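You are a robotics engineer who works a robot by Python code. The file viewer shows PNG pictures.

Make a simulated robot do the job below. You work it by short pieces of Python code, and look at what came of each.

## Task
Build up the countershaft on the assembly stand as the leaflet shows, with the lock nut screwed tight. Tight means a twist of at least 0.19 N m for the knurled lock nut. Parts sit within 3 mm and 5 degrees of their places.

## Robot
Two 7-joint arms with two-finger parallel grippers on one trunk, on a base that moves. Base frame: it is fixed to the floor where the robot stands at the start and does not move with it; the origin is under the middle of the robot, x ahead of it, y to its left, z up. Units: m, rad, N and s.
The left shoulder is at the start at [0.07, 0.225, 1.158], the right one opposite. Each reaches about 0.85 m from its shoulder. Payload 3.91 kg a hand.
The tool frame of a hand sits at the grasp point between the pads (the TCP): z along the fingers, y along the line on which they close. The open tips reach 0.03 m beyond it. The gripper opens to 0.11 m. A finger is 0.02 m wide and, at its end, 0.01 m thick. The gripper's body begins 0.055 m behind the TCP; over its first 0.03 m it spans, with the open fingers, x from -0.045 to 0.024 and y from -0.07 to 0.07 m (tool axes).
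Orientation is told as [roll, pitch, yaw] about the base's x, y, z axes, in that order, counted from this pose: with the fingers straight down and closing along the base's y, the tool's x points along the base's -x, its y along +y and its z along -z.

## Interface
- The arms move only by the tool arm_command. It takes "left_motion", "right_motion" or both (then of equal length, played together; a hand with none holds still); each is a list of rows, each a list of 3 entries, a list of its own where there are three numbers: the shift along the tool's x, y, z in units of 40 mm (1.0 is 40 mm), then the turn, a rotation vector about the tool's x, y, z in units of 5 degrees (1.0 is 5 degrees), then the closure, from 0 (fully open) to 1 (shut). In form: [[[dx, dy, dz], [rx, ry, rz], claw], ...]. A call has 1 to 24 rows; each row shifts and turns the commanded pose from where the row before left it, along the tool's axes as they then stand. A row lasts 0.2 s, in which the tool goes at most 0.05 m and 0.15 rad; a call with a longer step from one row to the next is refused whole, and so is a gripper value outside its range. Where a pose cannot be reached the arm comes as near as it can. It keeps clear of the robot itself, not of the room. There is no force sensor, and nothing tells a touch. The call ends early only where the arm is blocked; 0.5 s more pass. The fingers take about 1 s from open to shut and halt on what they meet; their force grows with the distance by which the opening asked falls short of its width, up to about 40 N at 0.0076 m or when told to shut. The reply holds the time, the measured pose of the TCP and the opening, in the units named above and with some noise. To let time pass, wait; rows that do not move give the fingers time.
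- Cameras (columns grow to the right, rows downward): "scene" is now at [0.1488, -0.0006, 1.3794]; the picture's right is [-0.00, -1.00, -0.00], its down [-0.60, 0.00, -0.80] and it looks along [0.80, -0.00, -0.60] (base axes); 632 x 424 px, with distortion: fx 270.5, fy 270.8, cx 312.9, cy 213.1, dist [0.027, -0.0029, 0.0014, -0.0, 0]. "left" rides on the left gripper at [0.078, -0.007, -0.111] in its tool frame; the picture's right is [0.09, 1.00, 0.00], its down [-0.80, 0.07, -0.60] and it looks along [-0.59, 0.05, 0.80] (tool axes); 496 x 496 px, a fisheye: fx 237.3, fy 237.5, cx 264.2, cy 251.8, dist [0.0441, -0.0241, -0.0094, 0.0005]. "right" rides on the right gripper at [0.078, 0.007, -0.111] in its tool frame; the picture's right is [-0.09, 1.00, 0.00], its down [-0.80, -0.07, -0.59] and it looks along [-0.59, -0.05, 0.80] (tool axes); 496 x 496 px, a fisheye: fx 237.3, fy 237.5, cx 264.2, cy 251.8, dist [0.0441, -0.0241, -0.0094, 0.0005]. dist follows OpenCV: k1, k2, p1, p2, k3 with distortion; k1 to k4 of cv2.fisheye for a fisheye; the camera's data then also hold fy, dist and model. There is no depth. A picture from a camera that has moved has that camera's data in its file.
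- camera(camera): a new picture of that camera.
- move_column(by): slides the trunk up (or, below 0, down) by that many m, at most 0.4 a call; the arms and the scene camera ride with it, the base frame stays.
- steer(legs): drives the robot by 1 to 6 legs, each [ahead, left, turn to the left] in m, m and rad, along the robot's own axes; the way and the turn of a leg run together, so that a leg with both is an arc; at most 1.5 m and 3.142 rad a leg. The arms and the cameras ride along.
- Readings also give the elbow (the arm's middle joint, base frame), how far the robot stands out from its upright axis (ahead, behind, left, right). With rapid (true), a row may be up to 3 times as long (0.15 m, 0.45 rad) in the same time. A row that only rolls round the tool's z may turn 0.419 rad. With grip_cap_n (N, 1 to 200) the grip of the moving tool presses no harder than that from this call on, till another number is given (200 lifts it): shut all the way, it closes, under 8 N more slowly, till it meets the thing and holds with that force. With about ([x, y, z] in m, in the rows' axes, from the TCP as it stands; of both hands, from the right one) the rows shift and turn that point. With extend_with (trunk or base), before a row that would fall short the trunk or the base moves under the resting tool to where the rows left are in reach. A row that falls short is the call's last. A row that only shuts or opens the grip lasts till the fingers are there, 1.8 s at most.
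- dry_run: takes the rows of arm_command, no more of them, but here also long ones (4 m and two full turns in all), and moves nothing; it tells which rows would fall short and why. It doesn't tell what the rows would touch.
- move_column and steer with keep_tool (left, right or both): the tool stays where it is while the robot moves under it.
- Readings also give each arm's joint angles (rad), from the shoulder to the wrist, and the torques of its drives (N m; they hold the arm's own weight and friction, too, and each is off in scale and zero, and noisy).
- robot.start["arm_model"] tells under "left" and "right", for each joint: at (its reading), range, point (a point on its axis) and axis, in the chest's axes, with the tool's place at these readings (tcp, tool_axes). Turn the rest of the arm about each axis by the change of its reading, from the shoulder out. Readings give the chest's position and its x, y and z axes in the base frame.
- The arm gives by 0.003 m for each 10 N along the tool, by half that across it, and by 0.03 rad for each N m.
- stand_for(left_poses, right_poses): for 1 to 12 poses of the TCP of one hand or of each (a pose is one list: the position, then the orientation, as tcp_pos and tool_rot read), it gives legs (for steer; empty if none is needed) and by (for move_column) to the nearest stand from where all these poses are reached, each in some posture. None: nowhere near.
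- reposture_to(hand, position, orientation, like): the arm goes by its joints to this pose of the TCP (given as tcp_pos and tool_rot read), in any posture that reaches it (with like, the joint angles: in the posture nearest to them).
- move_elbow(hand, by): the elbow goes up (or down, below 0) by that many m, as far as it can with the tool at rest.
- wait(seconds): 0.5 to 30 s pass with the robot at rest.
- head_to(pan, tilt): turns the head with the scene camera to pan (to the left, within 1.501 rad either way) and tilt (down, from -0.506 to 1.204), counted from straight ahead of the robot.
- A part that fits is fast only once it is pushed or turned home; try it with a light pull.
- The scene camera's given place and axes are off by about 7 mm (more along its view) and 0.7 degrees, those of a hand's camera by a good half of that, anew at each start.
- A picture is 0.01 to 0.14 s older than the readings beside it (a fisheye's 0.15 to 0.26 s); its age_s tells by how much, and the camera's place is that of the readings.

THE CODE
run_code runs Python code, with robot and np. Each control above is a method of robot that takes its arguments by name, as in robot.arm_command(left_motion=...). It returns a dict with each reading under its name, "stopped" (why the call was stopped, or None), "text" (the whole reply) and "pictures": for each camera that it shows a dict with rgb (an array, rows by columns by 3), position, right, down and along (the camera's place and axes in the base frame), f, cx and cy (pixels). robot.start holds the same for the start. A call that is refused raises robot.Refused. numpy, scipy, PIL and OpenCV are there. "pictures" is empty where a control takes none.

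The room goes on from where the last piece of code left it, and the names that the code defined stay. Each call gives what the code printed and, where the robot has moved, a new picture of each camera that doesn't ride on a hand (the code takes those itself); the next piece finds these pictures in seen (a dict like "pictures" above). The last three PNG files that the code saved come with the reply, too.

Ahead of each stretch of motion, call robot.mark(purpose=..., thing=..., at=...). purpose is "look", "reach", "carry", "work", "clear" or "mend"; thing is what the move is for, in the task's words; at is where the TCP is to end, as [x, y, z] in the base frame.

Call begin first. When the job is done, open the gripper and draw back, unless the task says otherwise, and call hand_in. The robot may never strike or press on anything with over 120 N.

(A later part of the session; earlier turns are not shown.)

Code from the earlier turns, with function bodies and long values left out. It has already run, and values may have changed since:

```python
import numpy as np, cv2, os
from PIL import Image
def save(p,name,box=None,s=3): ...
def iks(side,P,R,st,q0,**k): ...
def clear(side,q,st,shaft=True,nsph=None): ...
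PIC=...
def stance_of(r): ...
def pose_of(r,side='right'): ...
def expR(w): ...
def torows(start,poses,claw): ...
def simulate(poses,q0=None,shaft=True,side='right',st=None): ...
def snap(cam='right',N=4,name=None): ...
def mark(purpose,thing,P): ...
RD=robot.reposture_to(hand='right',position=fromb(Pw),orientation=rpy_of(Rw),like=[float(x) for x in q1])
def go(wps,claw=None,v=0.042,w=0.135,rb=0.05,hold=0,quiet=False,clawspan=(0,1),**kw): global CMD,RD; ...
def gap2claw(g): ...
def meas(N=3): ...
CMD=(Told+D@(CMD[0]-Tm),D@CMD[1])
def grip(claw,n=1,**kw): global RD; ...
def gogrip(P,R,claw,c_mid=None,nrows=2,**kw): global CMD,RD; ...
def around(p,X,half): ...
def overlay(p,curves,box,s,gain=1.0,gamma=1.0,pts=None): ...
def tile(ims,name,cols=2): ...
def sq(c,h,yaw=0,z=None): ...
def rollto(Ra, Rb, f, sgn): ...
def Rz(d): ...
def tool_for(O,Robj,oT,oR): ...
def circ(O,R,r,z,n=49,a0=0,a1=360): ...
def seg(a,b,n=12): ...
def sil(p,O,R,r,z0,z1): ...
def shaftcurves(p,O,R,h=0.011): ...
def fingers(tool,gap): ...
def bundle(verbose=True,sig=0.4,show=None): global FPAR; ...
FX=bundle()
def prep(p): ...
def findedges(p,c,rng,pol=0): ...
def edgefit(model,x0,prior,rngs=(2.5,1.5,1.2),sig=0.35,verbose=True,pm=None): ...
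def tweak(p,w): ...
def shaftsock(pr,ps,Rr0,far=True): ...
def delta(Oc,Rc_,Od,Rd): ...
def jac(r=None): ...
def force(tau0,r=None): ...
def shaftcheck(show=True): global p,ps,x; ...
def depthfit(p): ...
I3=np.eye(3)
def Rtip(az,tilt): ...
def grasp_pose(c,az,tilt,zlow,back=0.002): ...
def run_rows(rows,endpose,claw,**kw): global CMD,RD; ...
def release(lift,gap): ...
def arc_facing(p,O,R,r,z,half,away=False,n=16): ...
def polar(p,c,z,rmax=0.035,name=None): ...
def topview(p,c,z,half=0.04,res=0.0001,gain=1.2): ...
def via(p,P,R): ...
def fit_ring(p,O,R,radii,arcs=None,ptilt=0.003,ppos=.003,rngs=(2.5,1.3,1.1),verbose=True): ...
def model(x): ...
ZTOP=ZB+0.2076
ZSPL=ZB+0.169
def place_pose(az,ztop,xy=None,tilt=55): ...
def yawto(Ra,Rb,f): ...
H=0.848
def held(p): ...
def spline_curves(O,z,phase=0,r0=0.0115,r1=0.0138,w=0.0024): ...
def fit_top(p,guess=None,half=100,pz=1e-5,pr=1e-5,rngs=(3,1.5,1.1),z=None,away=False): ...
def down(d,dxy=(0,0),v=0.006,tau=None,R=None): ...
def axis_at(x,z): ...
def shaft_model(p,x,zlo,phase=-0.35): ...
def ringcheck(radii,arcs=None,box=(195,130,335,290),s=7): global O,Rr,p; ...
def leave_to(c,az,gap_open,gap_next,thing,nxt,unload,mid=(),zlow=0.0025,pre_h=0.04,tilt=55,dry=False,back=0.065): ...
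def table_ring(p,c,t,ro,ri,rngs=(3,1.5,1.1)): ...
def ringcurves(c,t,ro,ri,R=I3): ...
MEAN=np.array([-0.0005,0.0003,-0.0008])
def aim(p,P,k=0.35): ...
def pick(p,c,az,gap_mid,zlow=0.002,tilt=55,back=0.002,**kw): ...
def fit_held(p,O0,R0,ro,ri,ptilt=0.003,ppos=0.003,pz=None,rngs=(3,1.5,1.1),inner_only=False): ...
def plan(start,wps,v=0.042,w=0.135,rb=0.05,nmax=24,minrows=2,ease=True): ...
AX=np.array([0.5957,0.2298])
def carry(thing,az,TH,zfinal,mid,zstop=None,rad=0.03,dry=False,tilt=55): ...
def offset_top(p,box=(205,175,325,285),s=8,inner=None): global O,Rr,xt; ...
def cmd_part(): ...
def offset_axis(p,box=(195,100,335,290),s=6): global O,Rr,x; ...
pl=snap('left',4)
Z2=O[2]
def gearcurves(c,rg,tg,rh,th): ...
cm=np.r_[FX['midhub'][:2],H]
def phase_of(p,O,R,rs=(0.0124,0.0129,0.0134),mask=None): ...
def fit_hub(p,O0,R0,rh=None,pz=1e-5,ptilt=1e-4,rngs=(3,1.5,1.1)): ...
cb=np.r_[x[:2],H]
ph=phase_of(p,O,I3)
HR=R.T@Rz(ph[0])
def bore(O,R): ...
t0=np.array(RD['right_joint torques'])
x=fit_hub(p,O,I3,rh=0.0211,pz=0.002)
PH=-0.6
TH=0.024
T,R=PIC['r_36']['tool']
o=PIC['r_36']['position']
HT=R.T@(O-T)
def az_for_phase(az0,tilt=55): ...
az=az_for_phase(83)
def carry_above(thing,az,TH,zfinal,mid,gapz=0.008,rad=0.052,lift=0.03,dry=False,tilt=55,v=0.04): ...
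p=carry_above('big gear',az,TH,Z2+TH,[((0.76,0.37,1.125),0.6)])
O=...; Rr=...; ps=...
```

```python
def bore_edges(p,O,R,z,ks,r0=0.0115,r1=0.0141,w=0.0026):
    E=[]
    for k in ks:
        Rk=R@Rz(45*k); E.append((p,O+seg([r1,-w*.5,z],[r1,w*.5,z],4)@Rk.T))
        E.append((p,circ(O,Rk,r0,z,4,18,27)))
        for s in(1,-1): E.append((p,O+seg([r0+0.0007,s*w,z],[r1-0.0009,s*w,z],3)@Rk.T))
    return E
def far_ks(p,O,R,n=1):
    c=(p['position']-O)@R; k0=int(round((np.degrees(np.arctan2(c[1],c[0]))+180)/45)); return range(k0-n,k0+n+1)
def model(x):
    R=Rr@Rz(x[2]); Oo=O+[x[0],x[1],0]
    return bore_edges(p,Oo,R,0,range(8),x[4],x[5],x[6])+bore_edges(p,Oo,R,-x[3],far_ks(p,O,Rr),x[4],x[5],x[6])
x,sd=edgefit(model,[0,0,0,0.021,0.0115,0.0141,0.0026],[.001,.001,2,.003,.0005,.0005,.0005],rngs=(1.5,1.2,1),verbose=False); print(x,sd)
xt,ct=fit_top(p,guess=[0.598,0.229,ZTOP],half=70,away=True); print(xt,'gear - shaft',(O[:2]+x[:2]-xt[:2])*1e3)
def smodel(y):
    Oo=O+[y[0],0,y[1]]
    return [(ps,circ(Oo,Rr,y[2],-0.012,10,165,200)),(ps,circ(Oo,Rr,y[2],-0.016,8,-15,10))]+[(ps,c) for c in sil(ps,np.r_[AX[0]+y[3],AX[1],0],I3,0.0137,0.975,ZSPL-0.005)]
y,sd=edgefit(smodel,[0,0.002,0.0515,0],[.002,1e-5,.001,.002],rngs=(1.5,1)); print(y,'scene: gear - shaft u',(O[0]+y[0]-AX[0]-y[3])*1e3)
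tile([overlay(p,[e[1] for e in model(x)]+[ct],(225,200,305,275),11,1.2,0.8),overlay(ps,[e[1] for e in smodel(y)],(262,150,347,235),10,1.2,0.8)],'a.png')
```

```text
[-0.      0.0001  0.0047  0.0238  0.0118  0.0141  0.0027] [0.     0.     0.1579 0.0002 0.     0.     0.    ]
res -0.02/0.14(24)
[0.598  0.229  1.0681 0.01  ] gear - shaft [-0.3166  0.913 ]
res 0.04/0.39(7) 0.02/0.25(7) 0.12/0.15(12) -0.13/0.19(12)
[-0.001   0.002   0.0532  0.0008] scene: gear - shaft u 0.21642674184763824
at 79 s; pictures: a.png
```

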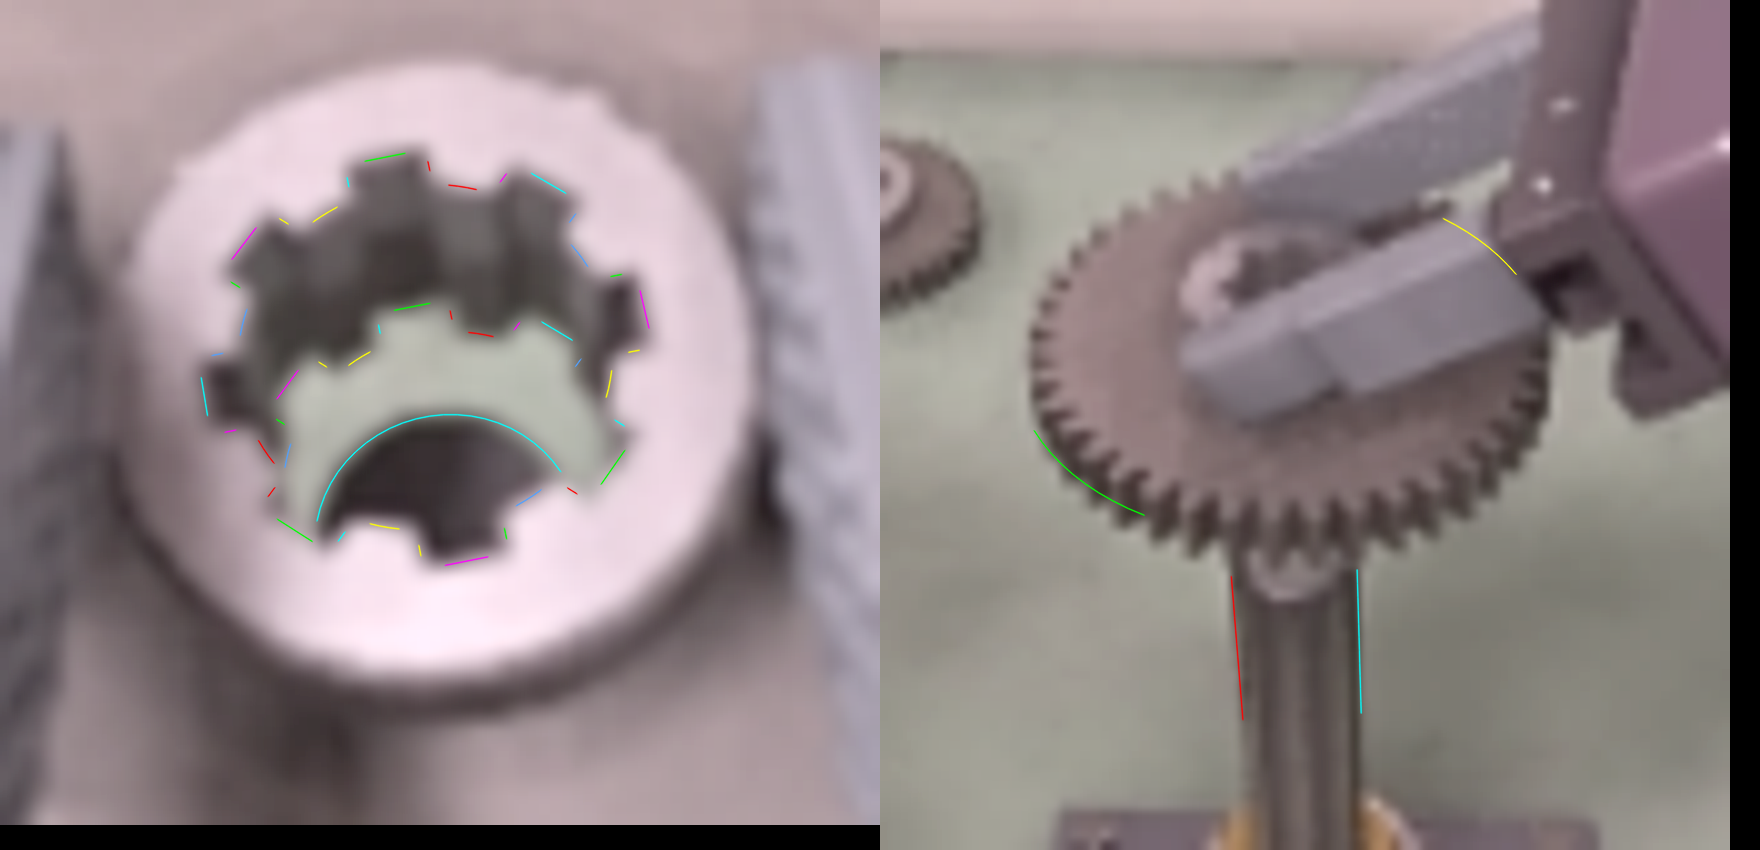

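```python
BORE=(0.0118,0.0141,0.0027)
lag,F=down(0.015,(0.0001,-0.0006),v=0.005)
if lag<0.003 and F[2]<6: down(0.024,v=0.008)
def gear_offset(p,box=(220,190,310,280),s=10,half=110):
    global O,Rr,xt
    O,Rr=held(p); xt,ct=fit_top(p,half=half,pr=0.001)
    def model(x): return bore_edges(p,O+[x[0],x[1],0],Rr@Rz(x[2]),0,[k+4 for k in far_ks(p,O,Rr,2)],*BORE)
    x,sd=edgefit(model,[0,0,0],[.001,.001,2],rngs=(1.5,1),verbose=False); Rg=Rr@Rz(x[2])
    off=O[:2]+x[:2]-xt[:2]; ph=(np.degrees(np.arctan2(Rg[1,0],Rg[0,0]))+22.5)%45-22.5
    print('top',xt,'hub z',O[2],'slip',x,'axis',Rr[:,2],'gear-shaft mm',off*1e3,'phase',ph)
    tile([overlay(p,[e[1] for e in model(x)]+[ct],box,s,1.1,0.9),overlay(p,[],box,s,1.1,0.9)],'a.png'); return off,ph
p=meas(4); off,ph=gear_offset(p)
```

```text
t 80.8 stop None T [0.6139 0.2264 1.1047] z [-0.8114  0.1129 -0.5735] y [ 0.1405  0.9901 -0.004 ] gap 0.0413 
 q [0.386, 2.25, -0.841, 2.361, 0.099, 0.307, -1.529] tau [7.91, 9.3, 7.48, -2.36, 3.54, -0.22, 0.04] elbow [1.0125 0.0356 1.4271] chest z 1.2581
 rows 5 err mm [ 1.1 -0.1  0.5] deg [-0.17  0.17 -0.16]
 lag mm -1.7 F [-2.9  2.1 -1.9 -0.1 -0.1  0.1]
t 82.1 stop None T [0.6142 0.2268 1.0803] z [-0.8114  0.1129 -0.5735] y [ 0.1405  0.9901 -0.004 ] gap 0.0413 
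 q [0.326, 2.194, -0.862, 2.344, 0.126, 0.264, -1.592] tau [7.89, 9.15, 7.72, -1.39, 3.45, -0.21, 0.05] elbow [1.0078 0.0539 1.418 ] chest z 1.2584
 rows 5 err mm [1.4 0.4 0.1] deg [-0.17  0.17 -0.16]
 lag mm -0.4 F [ 1.4  1.8  0.  -0.1  0.2  0.2]
r_40 true T [0.6139 0.2265 1.0807] vs cmd mm [ 1.1 -0.   0.5] deg [-0.23  0.15 -0.09]
res -0.01/0.21(24)
top [0.5972 0.2297 1.0681 0.0101] hub z 1.0624589058627403 slip [-0.      0.0002 -0.0874] axis [0.0026 0.0039 1.    ] gear-shaft mm [ 0.1594 -0.6861] phase -0.7760639327540559
at 82 s; pictures: scene, a.png
```

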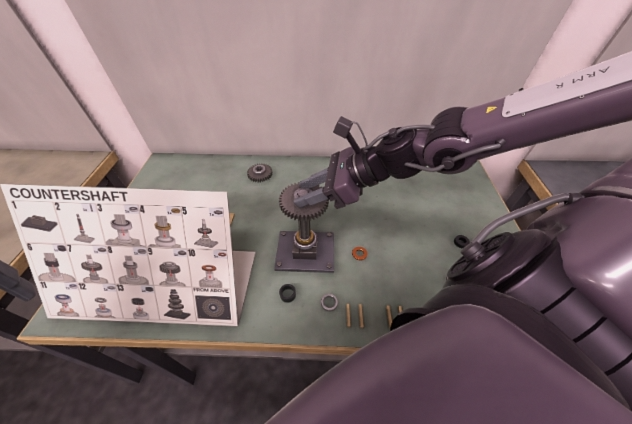

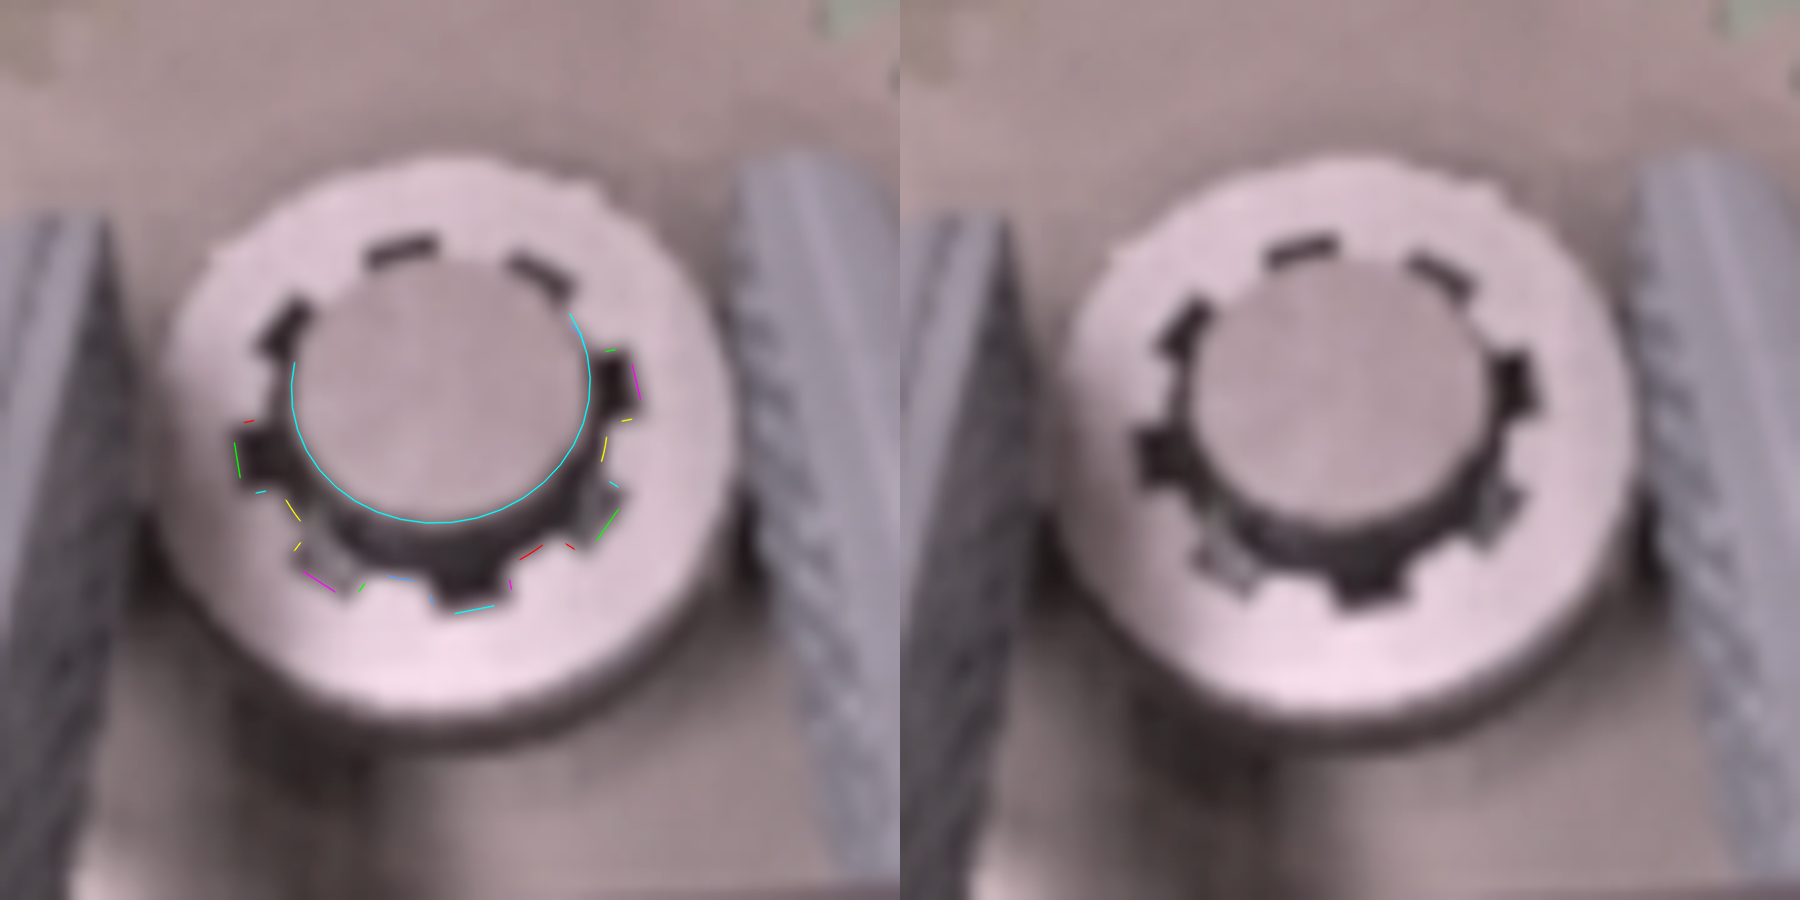

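```python
tau0=np.array(RD['right_joint torques'])
lag,F=down(0.017,(-0.0001,0.0005),v=0.004,tau=tau0)
p=meas(4); off,ph=gear_offset(p)
```

```text
t 83.8 stop None T [0.6126 0.2266 1.0661] z [-0.8122  0.1113 -0.5727] y [ 0.1386  0.9903 -0.004 ] gap 0.0413 
 q [0.295, 2.147, -0.874, 2.328, 0.133, 0.239, -1.635] tau [7.92, 9.63, 7.86, -0.56, 3.25, -0.14, 0.05] elbow [1.0029 0.0625 1.4064] chest z 1.2584
 rows 7 err mm [-0.1 -0.4  2.9] deg [-0.16  0.22 -0.04]
 lag mm 2.8 F [-1.   2.4 -1.7 -0.1  0.3  0.2]
r_41 true T [0.6125 0.2271 1.0644] vs cmd mm [-0.2  0.1  1.1] deg [-0.28  0.29 -0.09]
res 0.01/0.25(22)
top [0.5971 0.23   1.0681 0.0099] hub z 1.0461090639533386 slip [ 0.      0.0002 -0.0327] axis [0.005  0.0048 1.    ] gear-shaft mm [-1.1775 -0.4103] phase -0.7191515834913105
at 84 s; pictures: scene, a.png
```

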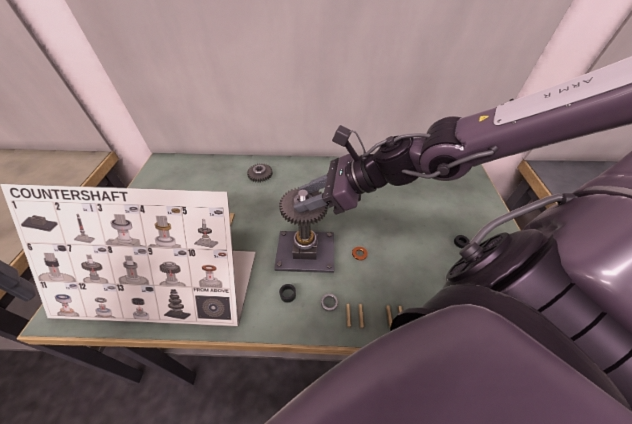

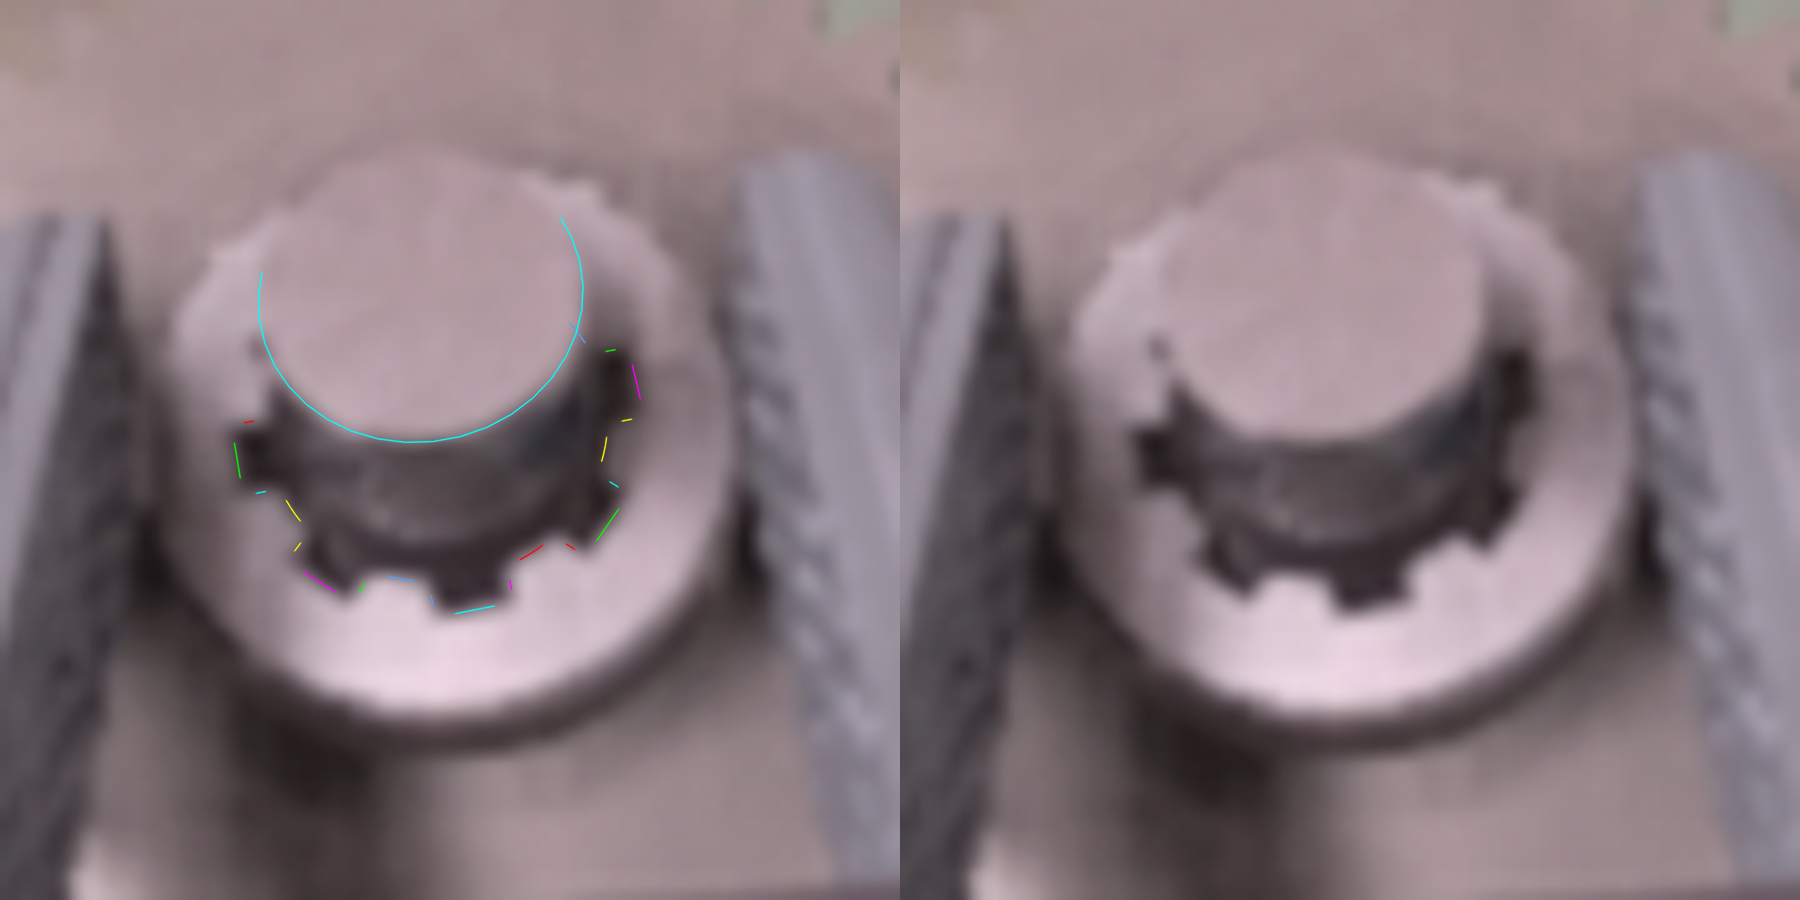

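```python
def zerr(): return pose_of(RD)[0][2]-CMD[0][2]
lag,F=down(0.03,v=0.012)
if zerr()<0.005:
    lag,F=down(cmd_part()[2]-(Z2+TH+0.004),v=0.018)
    if zerr()<0.005:
        tau0=np.array(RD['right_joint torques']); lag,F=down(0.011,v=0.004,tau=tau0)
def stackcheck(expect):
    global p,O,Rr,ps,pl
    p=meas(4); O,Rr=held(p); print('part top',O,'expected',expect)
    ps=snap('scene',4); pl=snap('left',4)
    tile([overlay(p,[circ(O,Rr,0.021,0)],(170,140,360,295),5,1.2,0.85),overlay(pl,[],(0,115,90,205),10,1.3,0.8),overlay(ps,[],(260,180,350,270),10,1.2,0.85)],'a.png')
stackcheck(Z2+TH)
```

```text
t 84.8 stop None T [0.6121 0.2268 1.0344] z [-0.8111  0.1147 -0.5735] y [ 0.1423  0.9898 -0.0034] gap 0.0413 
 q [0.239, 2.061, -0.897, 2.293, 0.145, 0.201, -1.714] tau [8.12, 10.26, 7.15, -0.08, 3.25, 0.05, 0.03] elbow [1.0076 0.0814 1.3862] chest z 1.2584
 rows 4 err mm [-0.6 -0.2  1.2] deg [-0.14  0.16 -0.26]
 lag mm -1.7 F [-4.7  2.8 -2.5 -0.2 -0.2  0.2]
t 86.1 stop None T [0.6116 0.2268 0.9699] z [-0.8111  0.1147 -0.5735] y [ 0.1423  0.9898 -0.0034] gap 0.0413 
 q [0.14, 1.868, -0.923, 2.192, 0.155, 0.147, -1.869] tau [9.18, 11.8, 8.17, 2.09, 3.16, 0.43, 0.08] elbow [1.0069 0.1125 1.3333] chest z 1.2584
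 rows 5 err mm [-1.2 -0.2  0.4] deg [-0.14  0.16 -0.26]
 lag mm -0.8 F [-3.6  5.1 -9.  -0.   0.9  0.3]
t 87.2 stop None T [0.6114 0.2266 0.9634] z [-0.8158  0.1144 -0.5669] y [ 0.1396  0.9902 -0.0011] gap 0.0413 
 q [0.129, 1.841, -0.927, 2.173, 0.164, 0.147, -1.888] tau [4.04, 9.42, 3.85, 1.09, 0.69, -0.1, 0.0] elbow [1.0093 0.1151 1.325 ] chest z 1.2594
 rows 4 err mm [-1.3 -0.4  4.9] deg [ 0.05  0.6  -0.1 ]
 lag mm 4.5 F [ 4.  -0.6 16.7 -0.1 -0.3 -0.1]
r_42 true T [0.611  0.2271 0.9641] vs cmd mm [-1.7  0.1  5.7] deg [ 0.07  0.62 -0.13]
part top [0.5943 0.2296 0.946 ] expected 0.9471596154487651
at 87 s; pictures: scene, a.png
```

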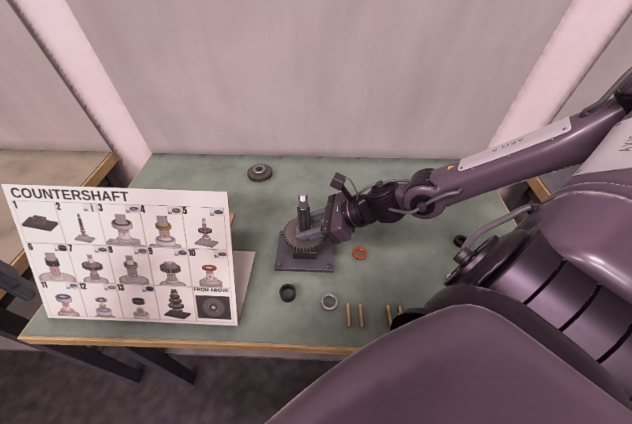

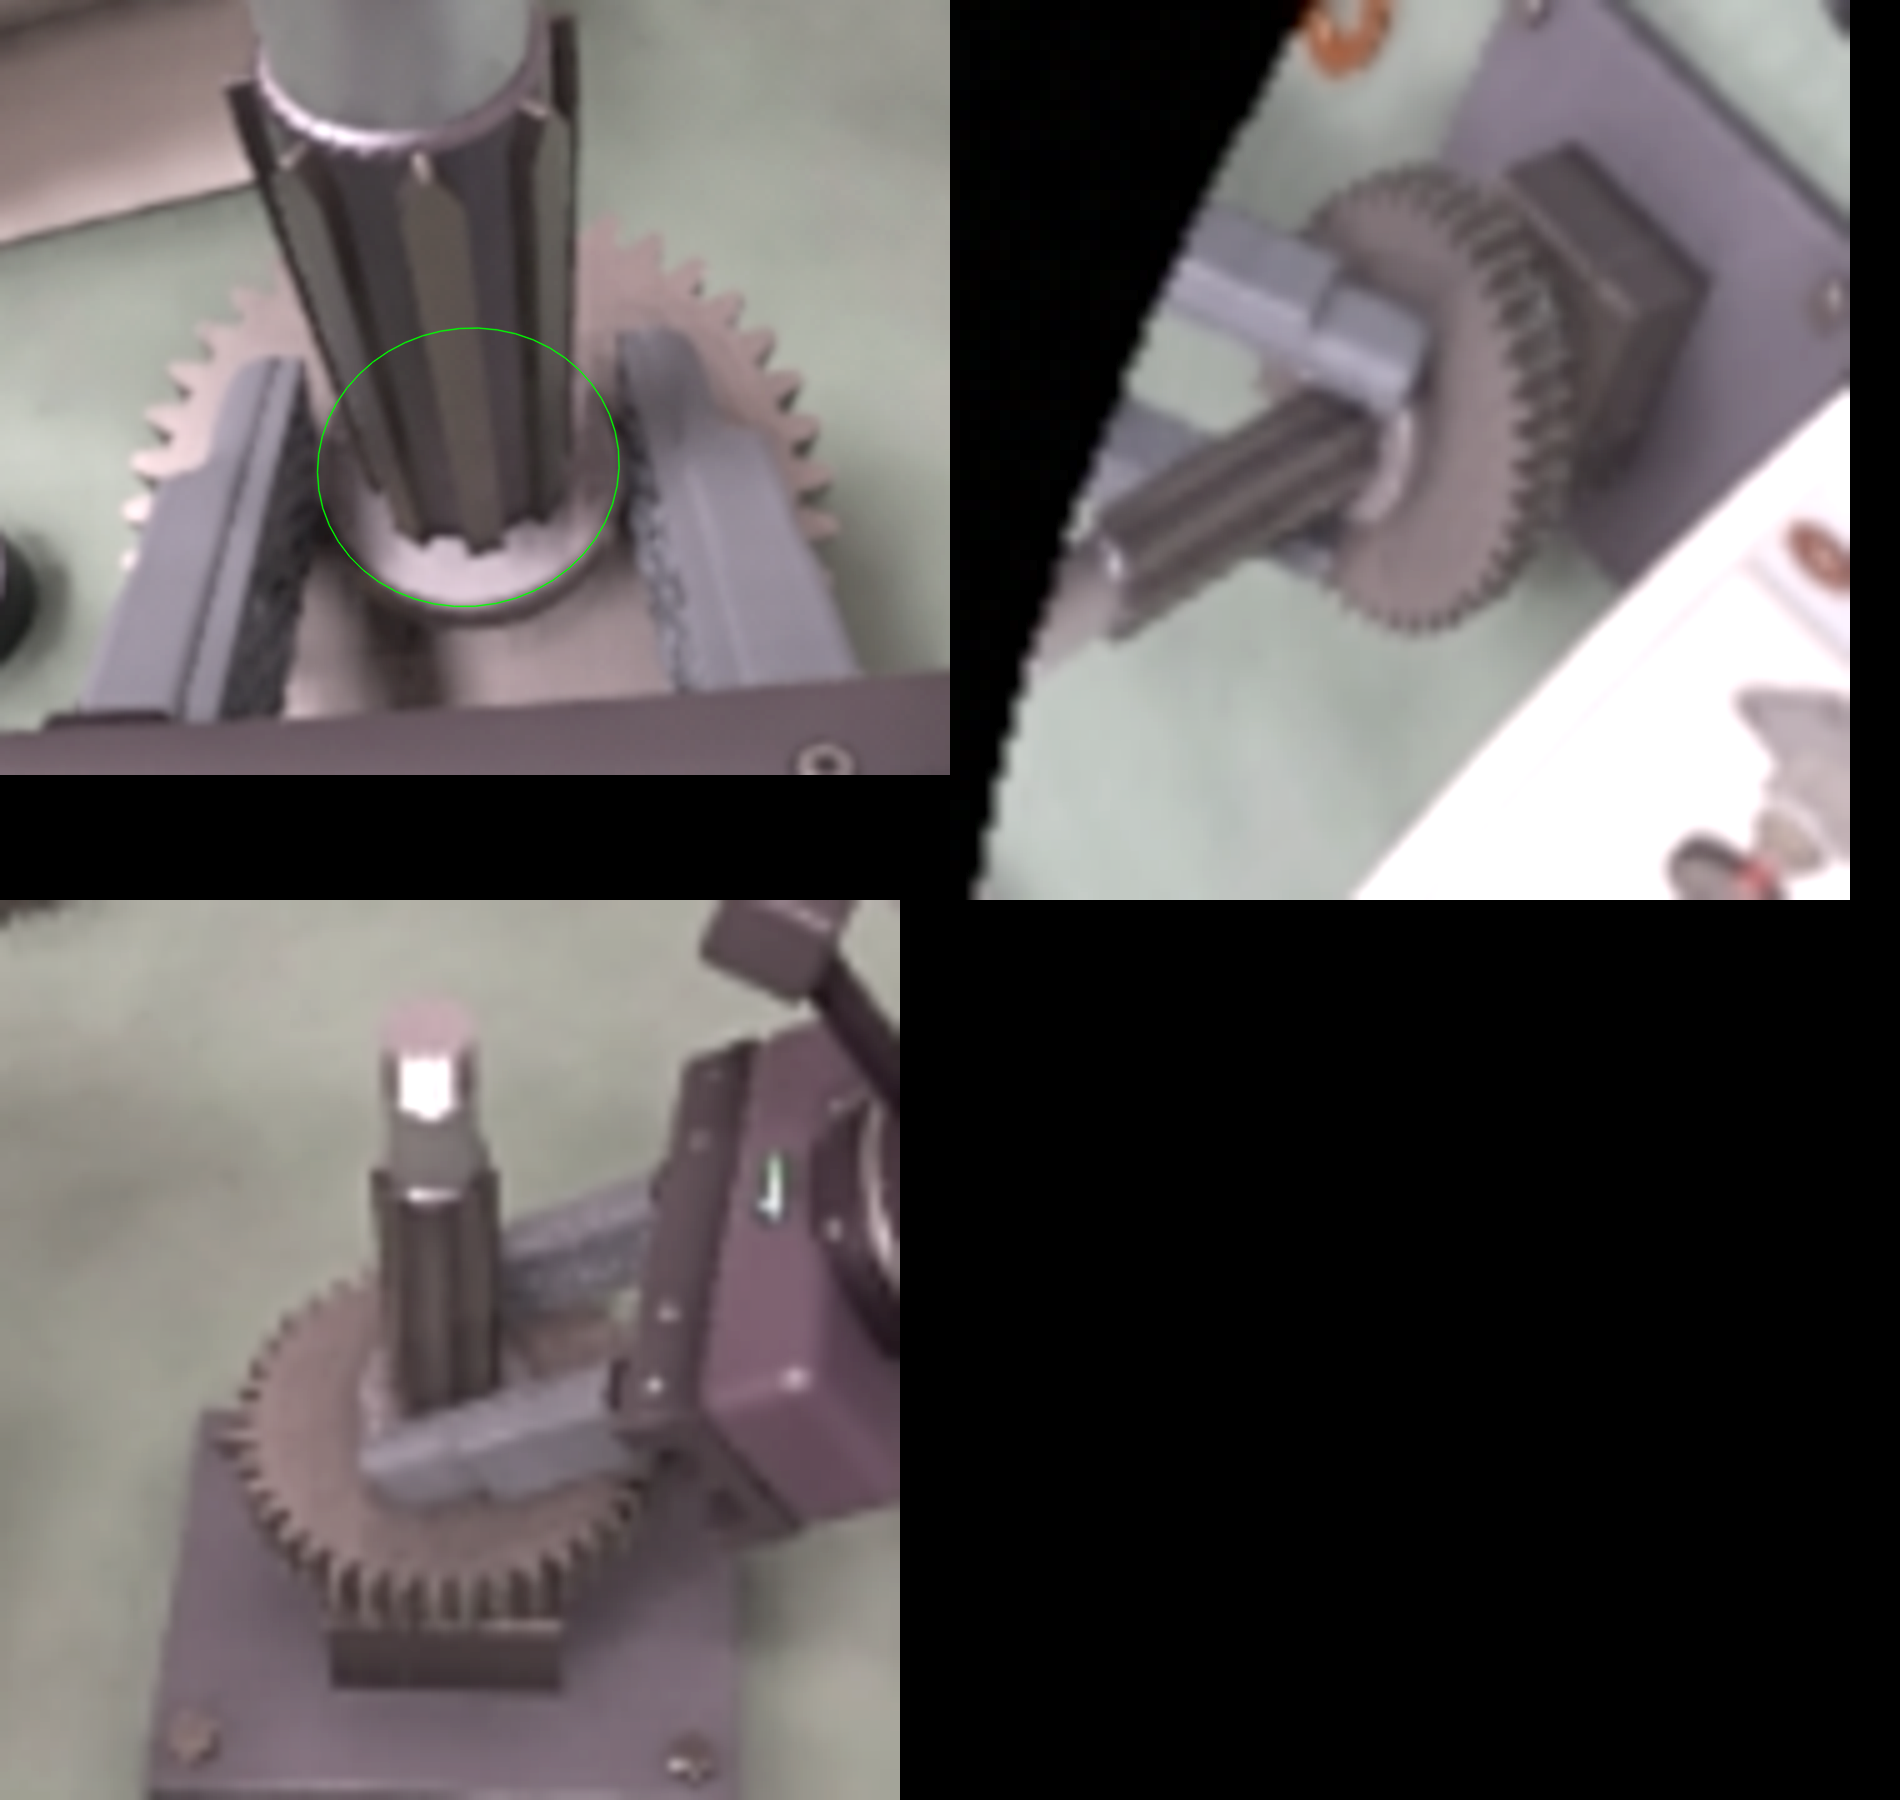

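```python
Z3=O[2]
STACK=[(0.043,0.86,0.889),(0.0275,0.90,0.913),(0.053,Z3-0.024,Z3-0.009),(0.021,Z3-0.01,Z3),(0.014,0.9,ZSPL),(0.01,ZSPL,ZTOP)]
def handpts(gap):
    P=[[x_,s*(gap/2+y_),z_] for x_ in(-.01,.01) for s in(1,-1) for z_,ys in((0.03,(0,.01)),(0.01,(0,.018)),(-0.015,(0,.018)),(-0.04,(0,.022))) for y_ in ys]
    P+=[[x_,y_,z_] for x_ in(-.045,-.01,.024) for y_ in np.linspace(-.075,.075,9) for z_ in(-.055,-.07)]
    P+=[[x_,y_,z_] for x_ in(-.047,-.01,.03) for y_ in np.linspace(-.085,.085,9) for z_ in(-.085,-.11)]
    P+=[[0.078+x_,0.007+y_,-0.12+z_] for x_ in(-.022,.022) for y_ in(-.022,.022) for z_ in(-.022,.022)]
    return np.array(P)
def stackclear(poses,gap,dense=3):
    hp=handpts(gap); out=[]
    for (Ta,Ra),(Tb,Rb) in zip(poses[:-1],poses[1:]):
        m=9
        for f in np.arange(1,dense+1)/dense:
            X=Ta+(Tb-Ta)*f+hp@yawto(Ra,Rb,f).T; r=np.linalg.norm(X[:,:2]-AX,axis=1)
            for rr,z0,z1 in STACK:
                dz=np.maximum(z0-X[:,2],X[:,2]-z1); dr=r-rr; m=min(m,np.where((dz>0)&(dr>0),np.hypot(dz,dr),np.maximum(dz,dr)).min())
        out.append(m)
    return np.round(np.array(out)*1e3).astype(int)
def leave_to(c,az,gap_open,gap_next,thing,nxt,unload,mid=(),zlow=0.0025,pre_h=0.04,tilt=55,dry=False,back=0.065,up=0.025):
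    start=(CMD[0]+[0,0,unload],CMD[1]); d=CMD[1][:,2].copy(); d[2]=0; d/=np.linalg.norm(d)
    Pg,Rg=grasp_pose(c,az,tilt,H+zlow); pre=Pg+[0,0,pre_h]-0.015*Rg[:,2]
    wps=[(start[0]-back*d+[0,0,up],CMD[1])]+[(np.array(m[0]),yawto(CMD[1],Rg,m[1])) for m in mid]+[(pre,Rg)]
    poses=plan(start,wps); sim=simulate(poses+[(Pg,Rg)]); sc_=stackclear([start]+poses+[(Pg,Rg)],max(gap_open,gap_next))
    print('rows',len(poses),'ik err',sim[:,0].max(),'clear leaflet/shaft/table',sim[:,1:4].min(0),'stack mm',sc_,'end q',sim[-1,4:])
    rows=torows(CMD,poses+[(Pg,Rg)],0.3)
    t=robot.dry_run(right_motion=rows[:24])['text']; print(t)
    if dry or 'every row' not in t or sim[:,1:4].min()<0.01 or sc_[1:].min()<5: return None
    mark('clear',thing,wps[0][0]); release([0,0,unload],gap_open)
    mark('reach',nxt,Pg); go(wps,claw=gap2claw(gap_next),clawspan=(0.4,1))
    return meas(4)
ck=np.array([0.560,0.109,H])
tile([overlay(PIC['r_5'],ringcurves(ck,0.02,0.019,0.015),around(PIC['r_5'],ck+[0,0,.01],30),14),overlay(PIC['r_28'],ringcurves(np.r_[FX['sspacer'][:2],H],0.012,0.021,0.015),around(PIC['r_28'],FX['sspacer'],20),21)],'a.png')
leave_to(ck,58,0.06,0.062,'big gear','black spacer',0.005,mid=[((0.68,0.12,0.985),0.7)],zlow=0.006,pre_h=0.04,dry=True,back=0.07)
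```

```text
rows 8 ik err 0.015386372816002915 clear leaflet/shaft/table [0.1179 0.0527 0.0915] stack mm [ 3 12 24 34 40 29 26 29 33] end q [-0.112   1.2493 -1.1246  2.3044  0.685  -0.5519 -2.4433]
right hand would fall short: row 5, 6, 7, 8 (row 5: joint 4 at its end (1 is at the shoulder); short by 0.031 m and 0.105 rad; another posture of the arm reaches the last pose; with extend_with the robot looks for a place from which the rows are in reach)
at 87 s; pictures: scene, a.png
```

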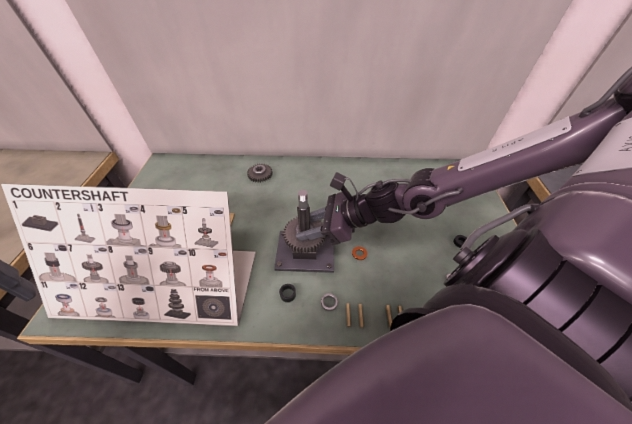

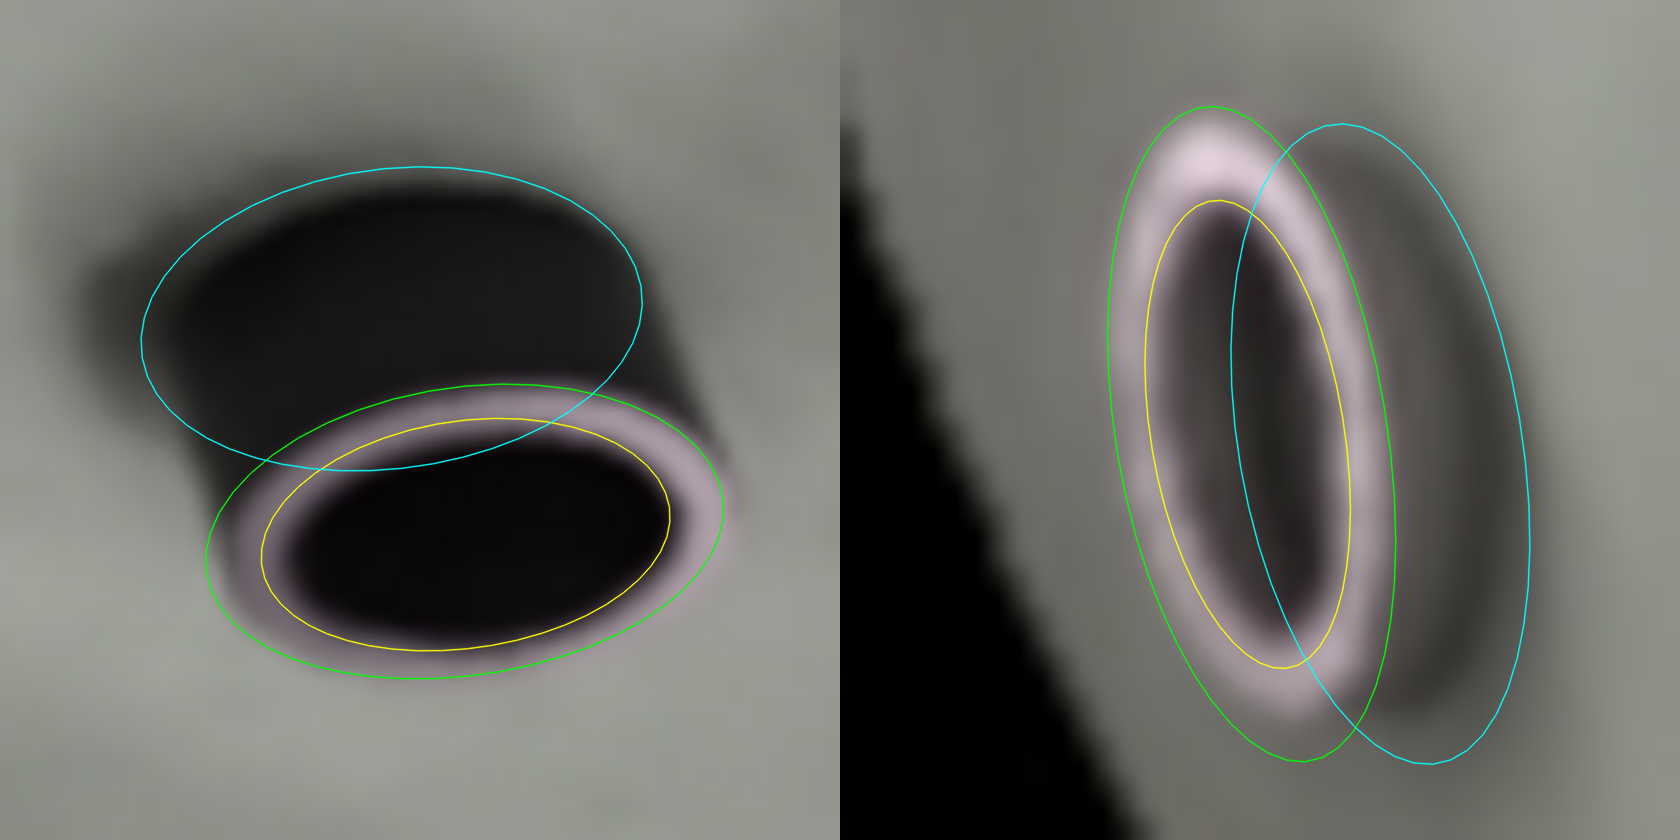

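```python
for az,mid in [(72,((0.665,0.135,0.975),0.3)),(78,((0.665,0.135,0.975),0.3)),(68,((0.655,0.135,0.975),0.2))]:
    print(az); leave_to(ck,az,0.06,0.06,'big gear','black spacer',0.005,mid=[mid],zlow=0.006,pre_h=0.03,dry=True,back=0.065,up=0.015)
ST=stance_of(RD)
for az in(50,58,65,72):
    P,R=grasp_pose(cm,az,55,H+0.015); q,e=iks('right',P,R,ST,[0.9,0.8,-1.2,0.8,-0.2,0.1,-1.9],null=0.05); print(az,q,e,np.round(clear('right',q,ST),3))
```

```text
72
rows 8 ik err 2.837876495576451e-08 clear leaflet/shaft/table [0.1337 0.0502 0.0915] stack mm [ 2  7 14 17 16 13 16 23 19] end q [ 0.0509  1.4193 -1.1949  2.2786  0.4294 -0.3403 -2.2889]
every row is in reach
78
rows 7 ik err 1.9385650729738055e-08 clear leaflet/shaft/table [0.1359 0.0531 0.0915] stack mm [ 3  8 15 15 14 14 20 10] end q [ 0.0431  1.4586 -1.1359  2.2563  0.3227 -0.2364 -2.2671]
every row is in reach
68
rows 7 ik err 3.9231787021132657e-08 clear leaflet/shaft/table [0.1295 0.0529 0.0915] stack mm [ 3  8 14 12 10 13 24 26] end q [ 0.0392  1.3842 -1.2149  2.2898  0.5036 -0.4073 -2.315 ]
every row is in reach
50 [ 1.0262  0.6883 -1.2647  0.7591 -0.2852 -0.0064 -1.8575] 2.37280216148435e-08 [0.183 0.041 0.1  ]
58 [ 1.075   0.6588 -1.3284  0.6329 -0.3207  0.1987 -1.9252] 1.1043782459504916e-07 [0.19  0.048 0.1  ]
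65 [ 1.133   0.5874 -1.437   0.4476 -0.3353  0.4187 -1.9624] 1.0847870385509216e-06 [0.186 0.044 0.1  ]
72 [ 1.1551  0.4272 -1.8852  0.1222  0.0005  0.7511 -1.5701] 0.0017760987006593407 [0.159 0.017 0.101]
at 87 s; pictures: scene
```

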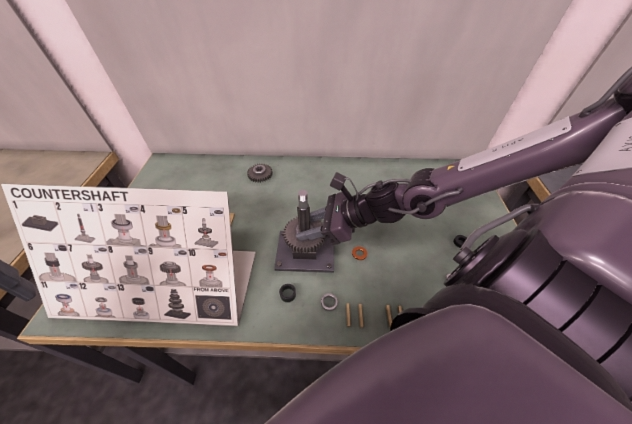

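```python
Pg,Rg=grasp_pose(ck,72,55,H+0.006); Pa,Rp=grasp_pose(AX,86,55,ZTOP+0.034)
for mids in ([((0.62,0.12,0.99),0.6),((0.655,0.20,1.09),1.0)],[((0.60,0.125,1.02),1.0),((0.61,0.17,1.12),1.0)]):
    wps=[(Pg+[0,0,0.045],Rg)]+[(np.array(m[0]),yawto(Rg,Rp,m[1])) for m in mids]+[(Pa,Rp)]
    poses=plan((Pg,Rg),wps); s=simulate(poses,q0=[0.05,1.42,-1.19,2.28,0.43,-0.34,-2.29]); print(s[:,0].max(),s[:,7],stackclear([(Pg,Rg)]+poses,0.038))
p=leave_to(ck,72,0.06,0.06,'big gear','black spacer',0.005,mid=[((0.675,0.13,0.98),0.3)],zlow=0.006,pre_h=0.03,back=0.068,up=0.02)
if p is not None: save(p,'r.png',s=3)
```

```text
0.00229204751705741 [2.3395 2.4416 2.4833 2.4833 2.4833 2.441  2.3822 2.3325 2.3036] [19 32 29 30 32 20 14 17 27]
0.009871927093316147 [2.3383 2.4391 2.4833 2.4833 2.4833 2.4833 2.4833 2.3726 2.3069] [19 32 30 38 40 30 25 25 32]
rows 8 ik err 2.8372812484913e-08 clear leaflet/shaft/table [0.1337 0.0515 0.0915] stack mm [ 3 10 19 25 25 18 19 23 19] end q [ 0.0643  1.4201 -1.2091  2.2785  0.4313 -0.3406 -2.2879]
every row is in reach
t 88.8 stop None T [0.6133 0.227  0.9635] z [-0.8141  0.1143 -0.5694] y [ 0.1395  0.9902 -0.0006] gap 0.0602 
 q [0.131, 1.847, -0.927, 2.176, 0.159, 0.145, -1.887] tau [5.32, 9.91, 5.19, 1.28, 1.31, 0.04, 0.08] elbow [1.0106 0.1132 1.3246] chest z 1.2592
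 rows 2 err mm [0.6 0.1 0. ] deg [ 0.06  0.42 -0.09]
t 90.8 stop None T [0.5867 0.0988 0.9185] z [-0.7809  0.2495 -0.5727] y [ 0.3052  0.9523 -0.0011] gap 0.0602 
 q [0.077, 1.569, -1.222, 2.416, 0.456, -0.351, -2.253] tau [5.03, 8.15, 4.07, 5.7, 1.28, 0.33, 0.11] elbow [1.0083 0.1201 1.2396] chest z 1.2592
 rows 8 err mm [-1.  -1.2  0.5] deg [-0.04  0.08  0.23]
r_45 true T [0.5863 0.0991 0.9171] vs cmd mm [-1.4 -0.9 -0.9] deg [-0.15  0.08  0.26]
at 91 s; pictures: scene, r.png
```

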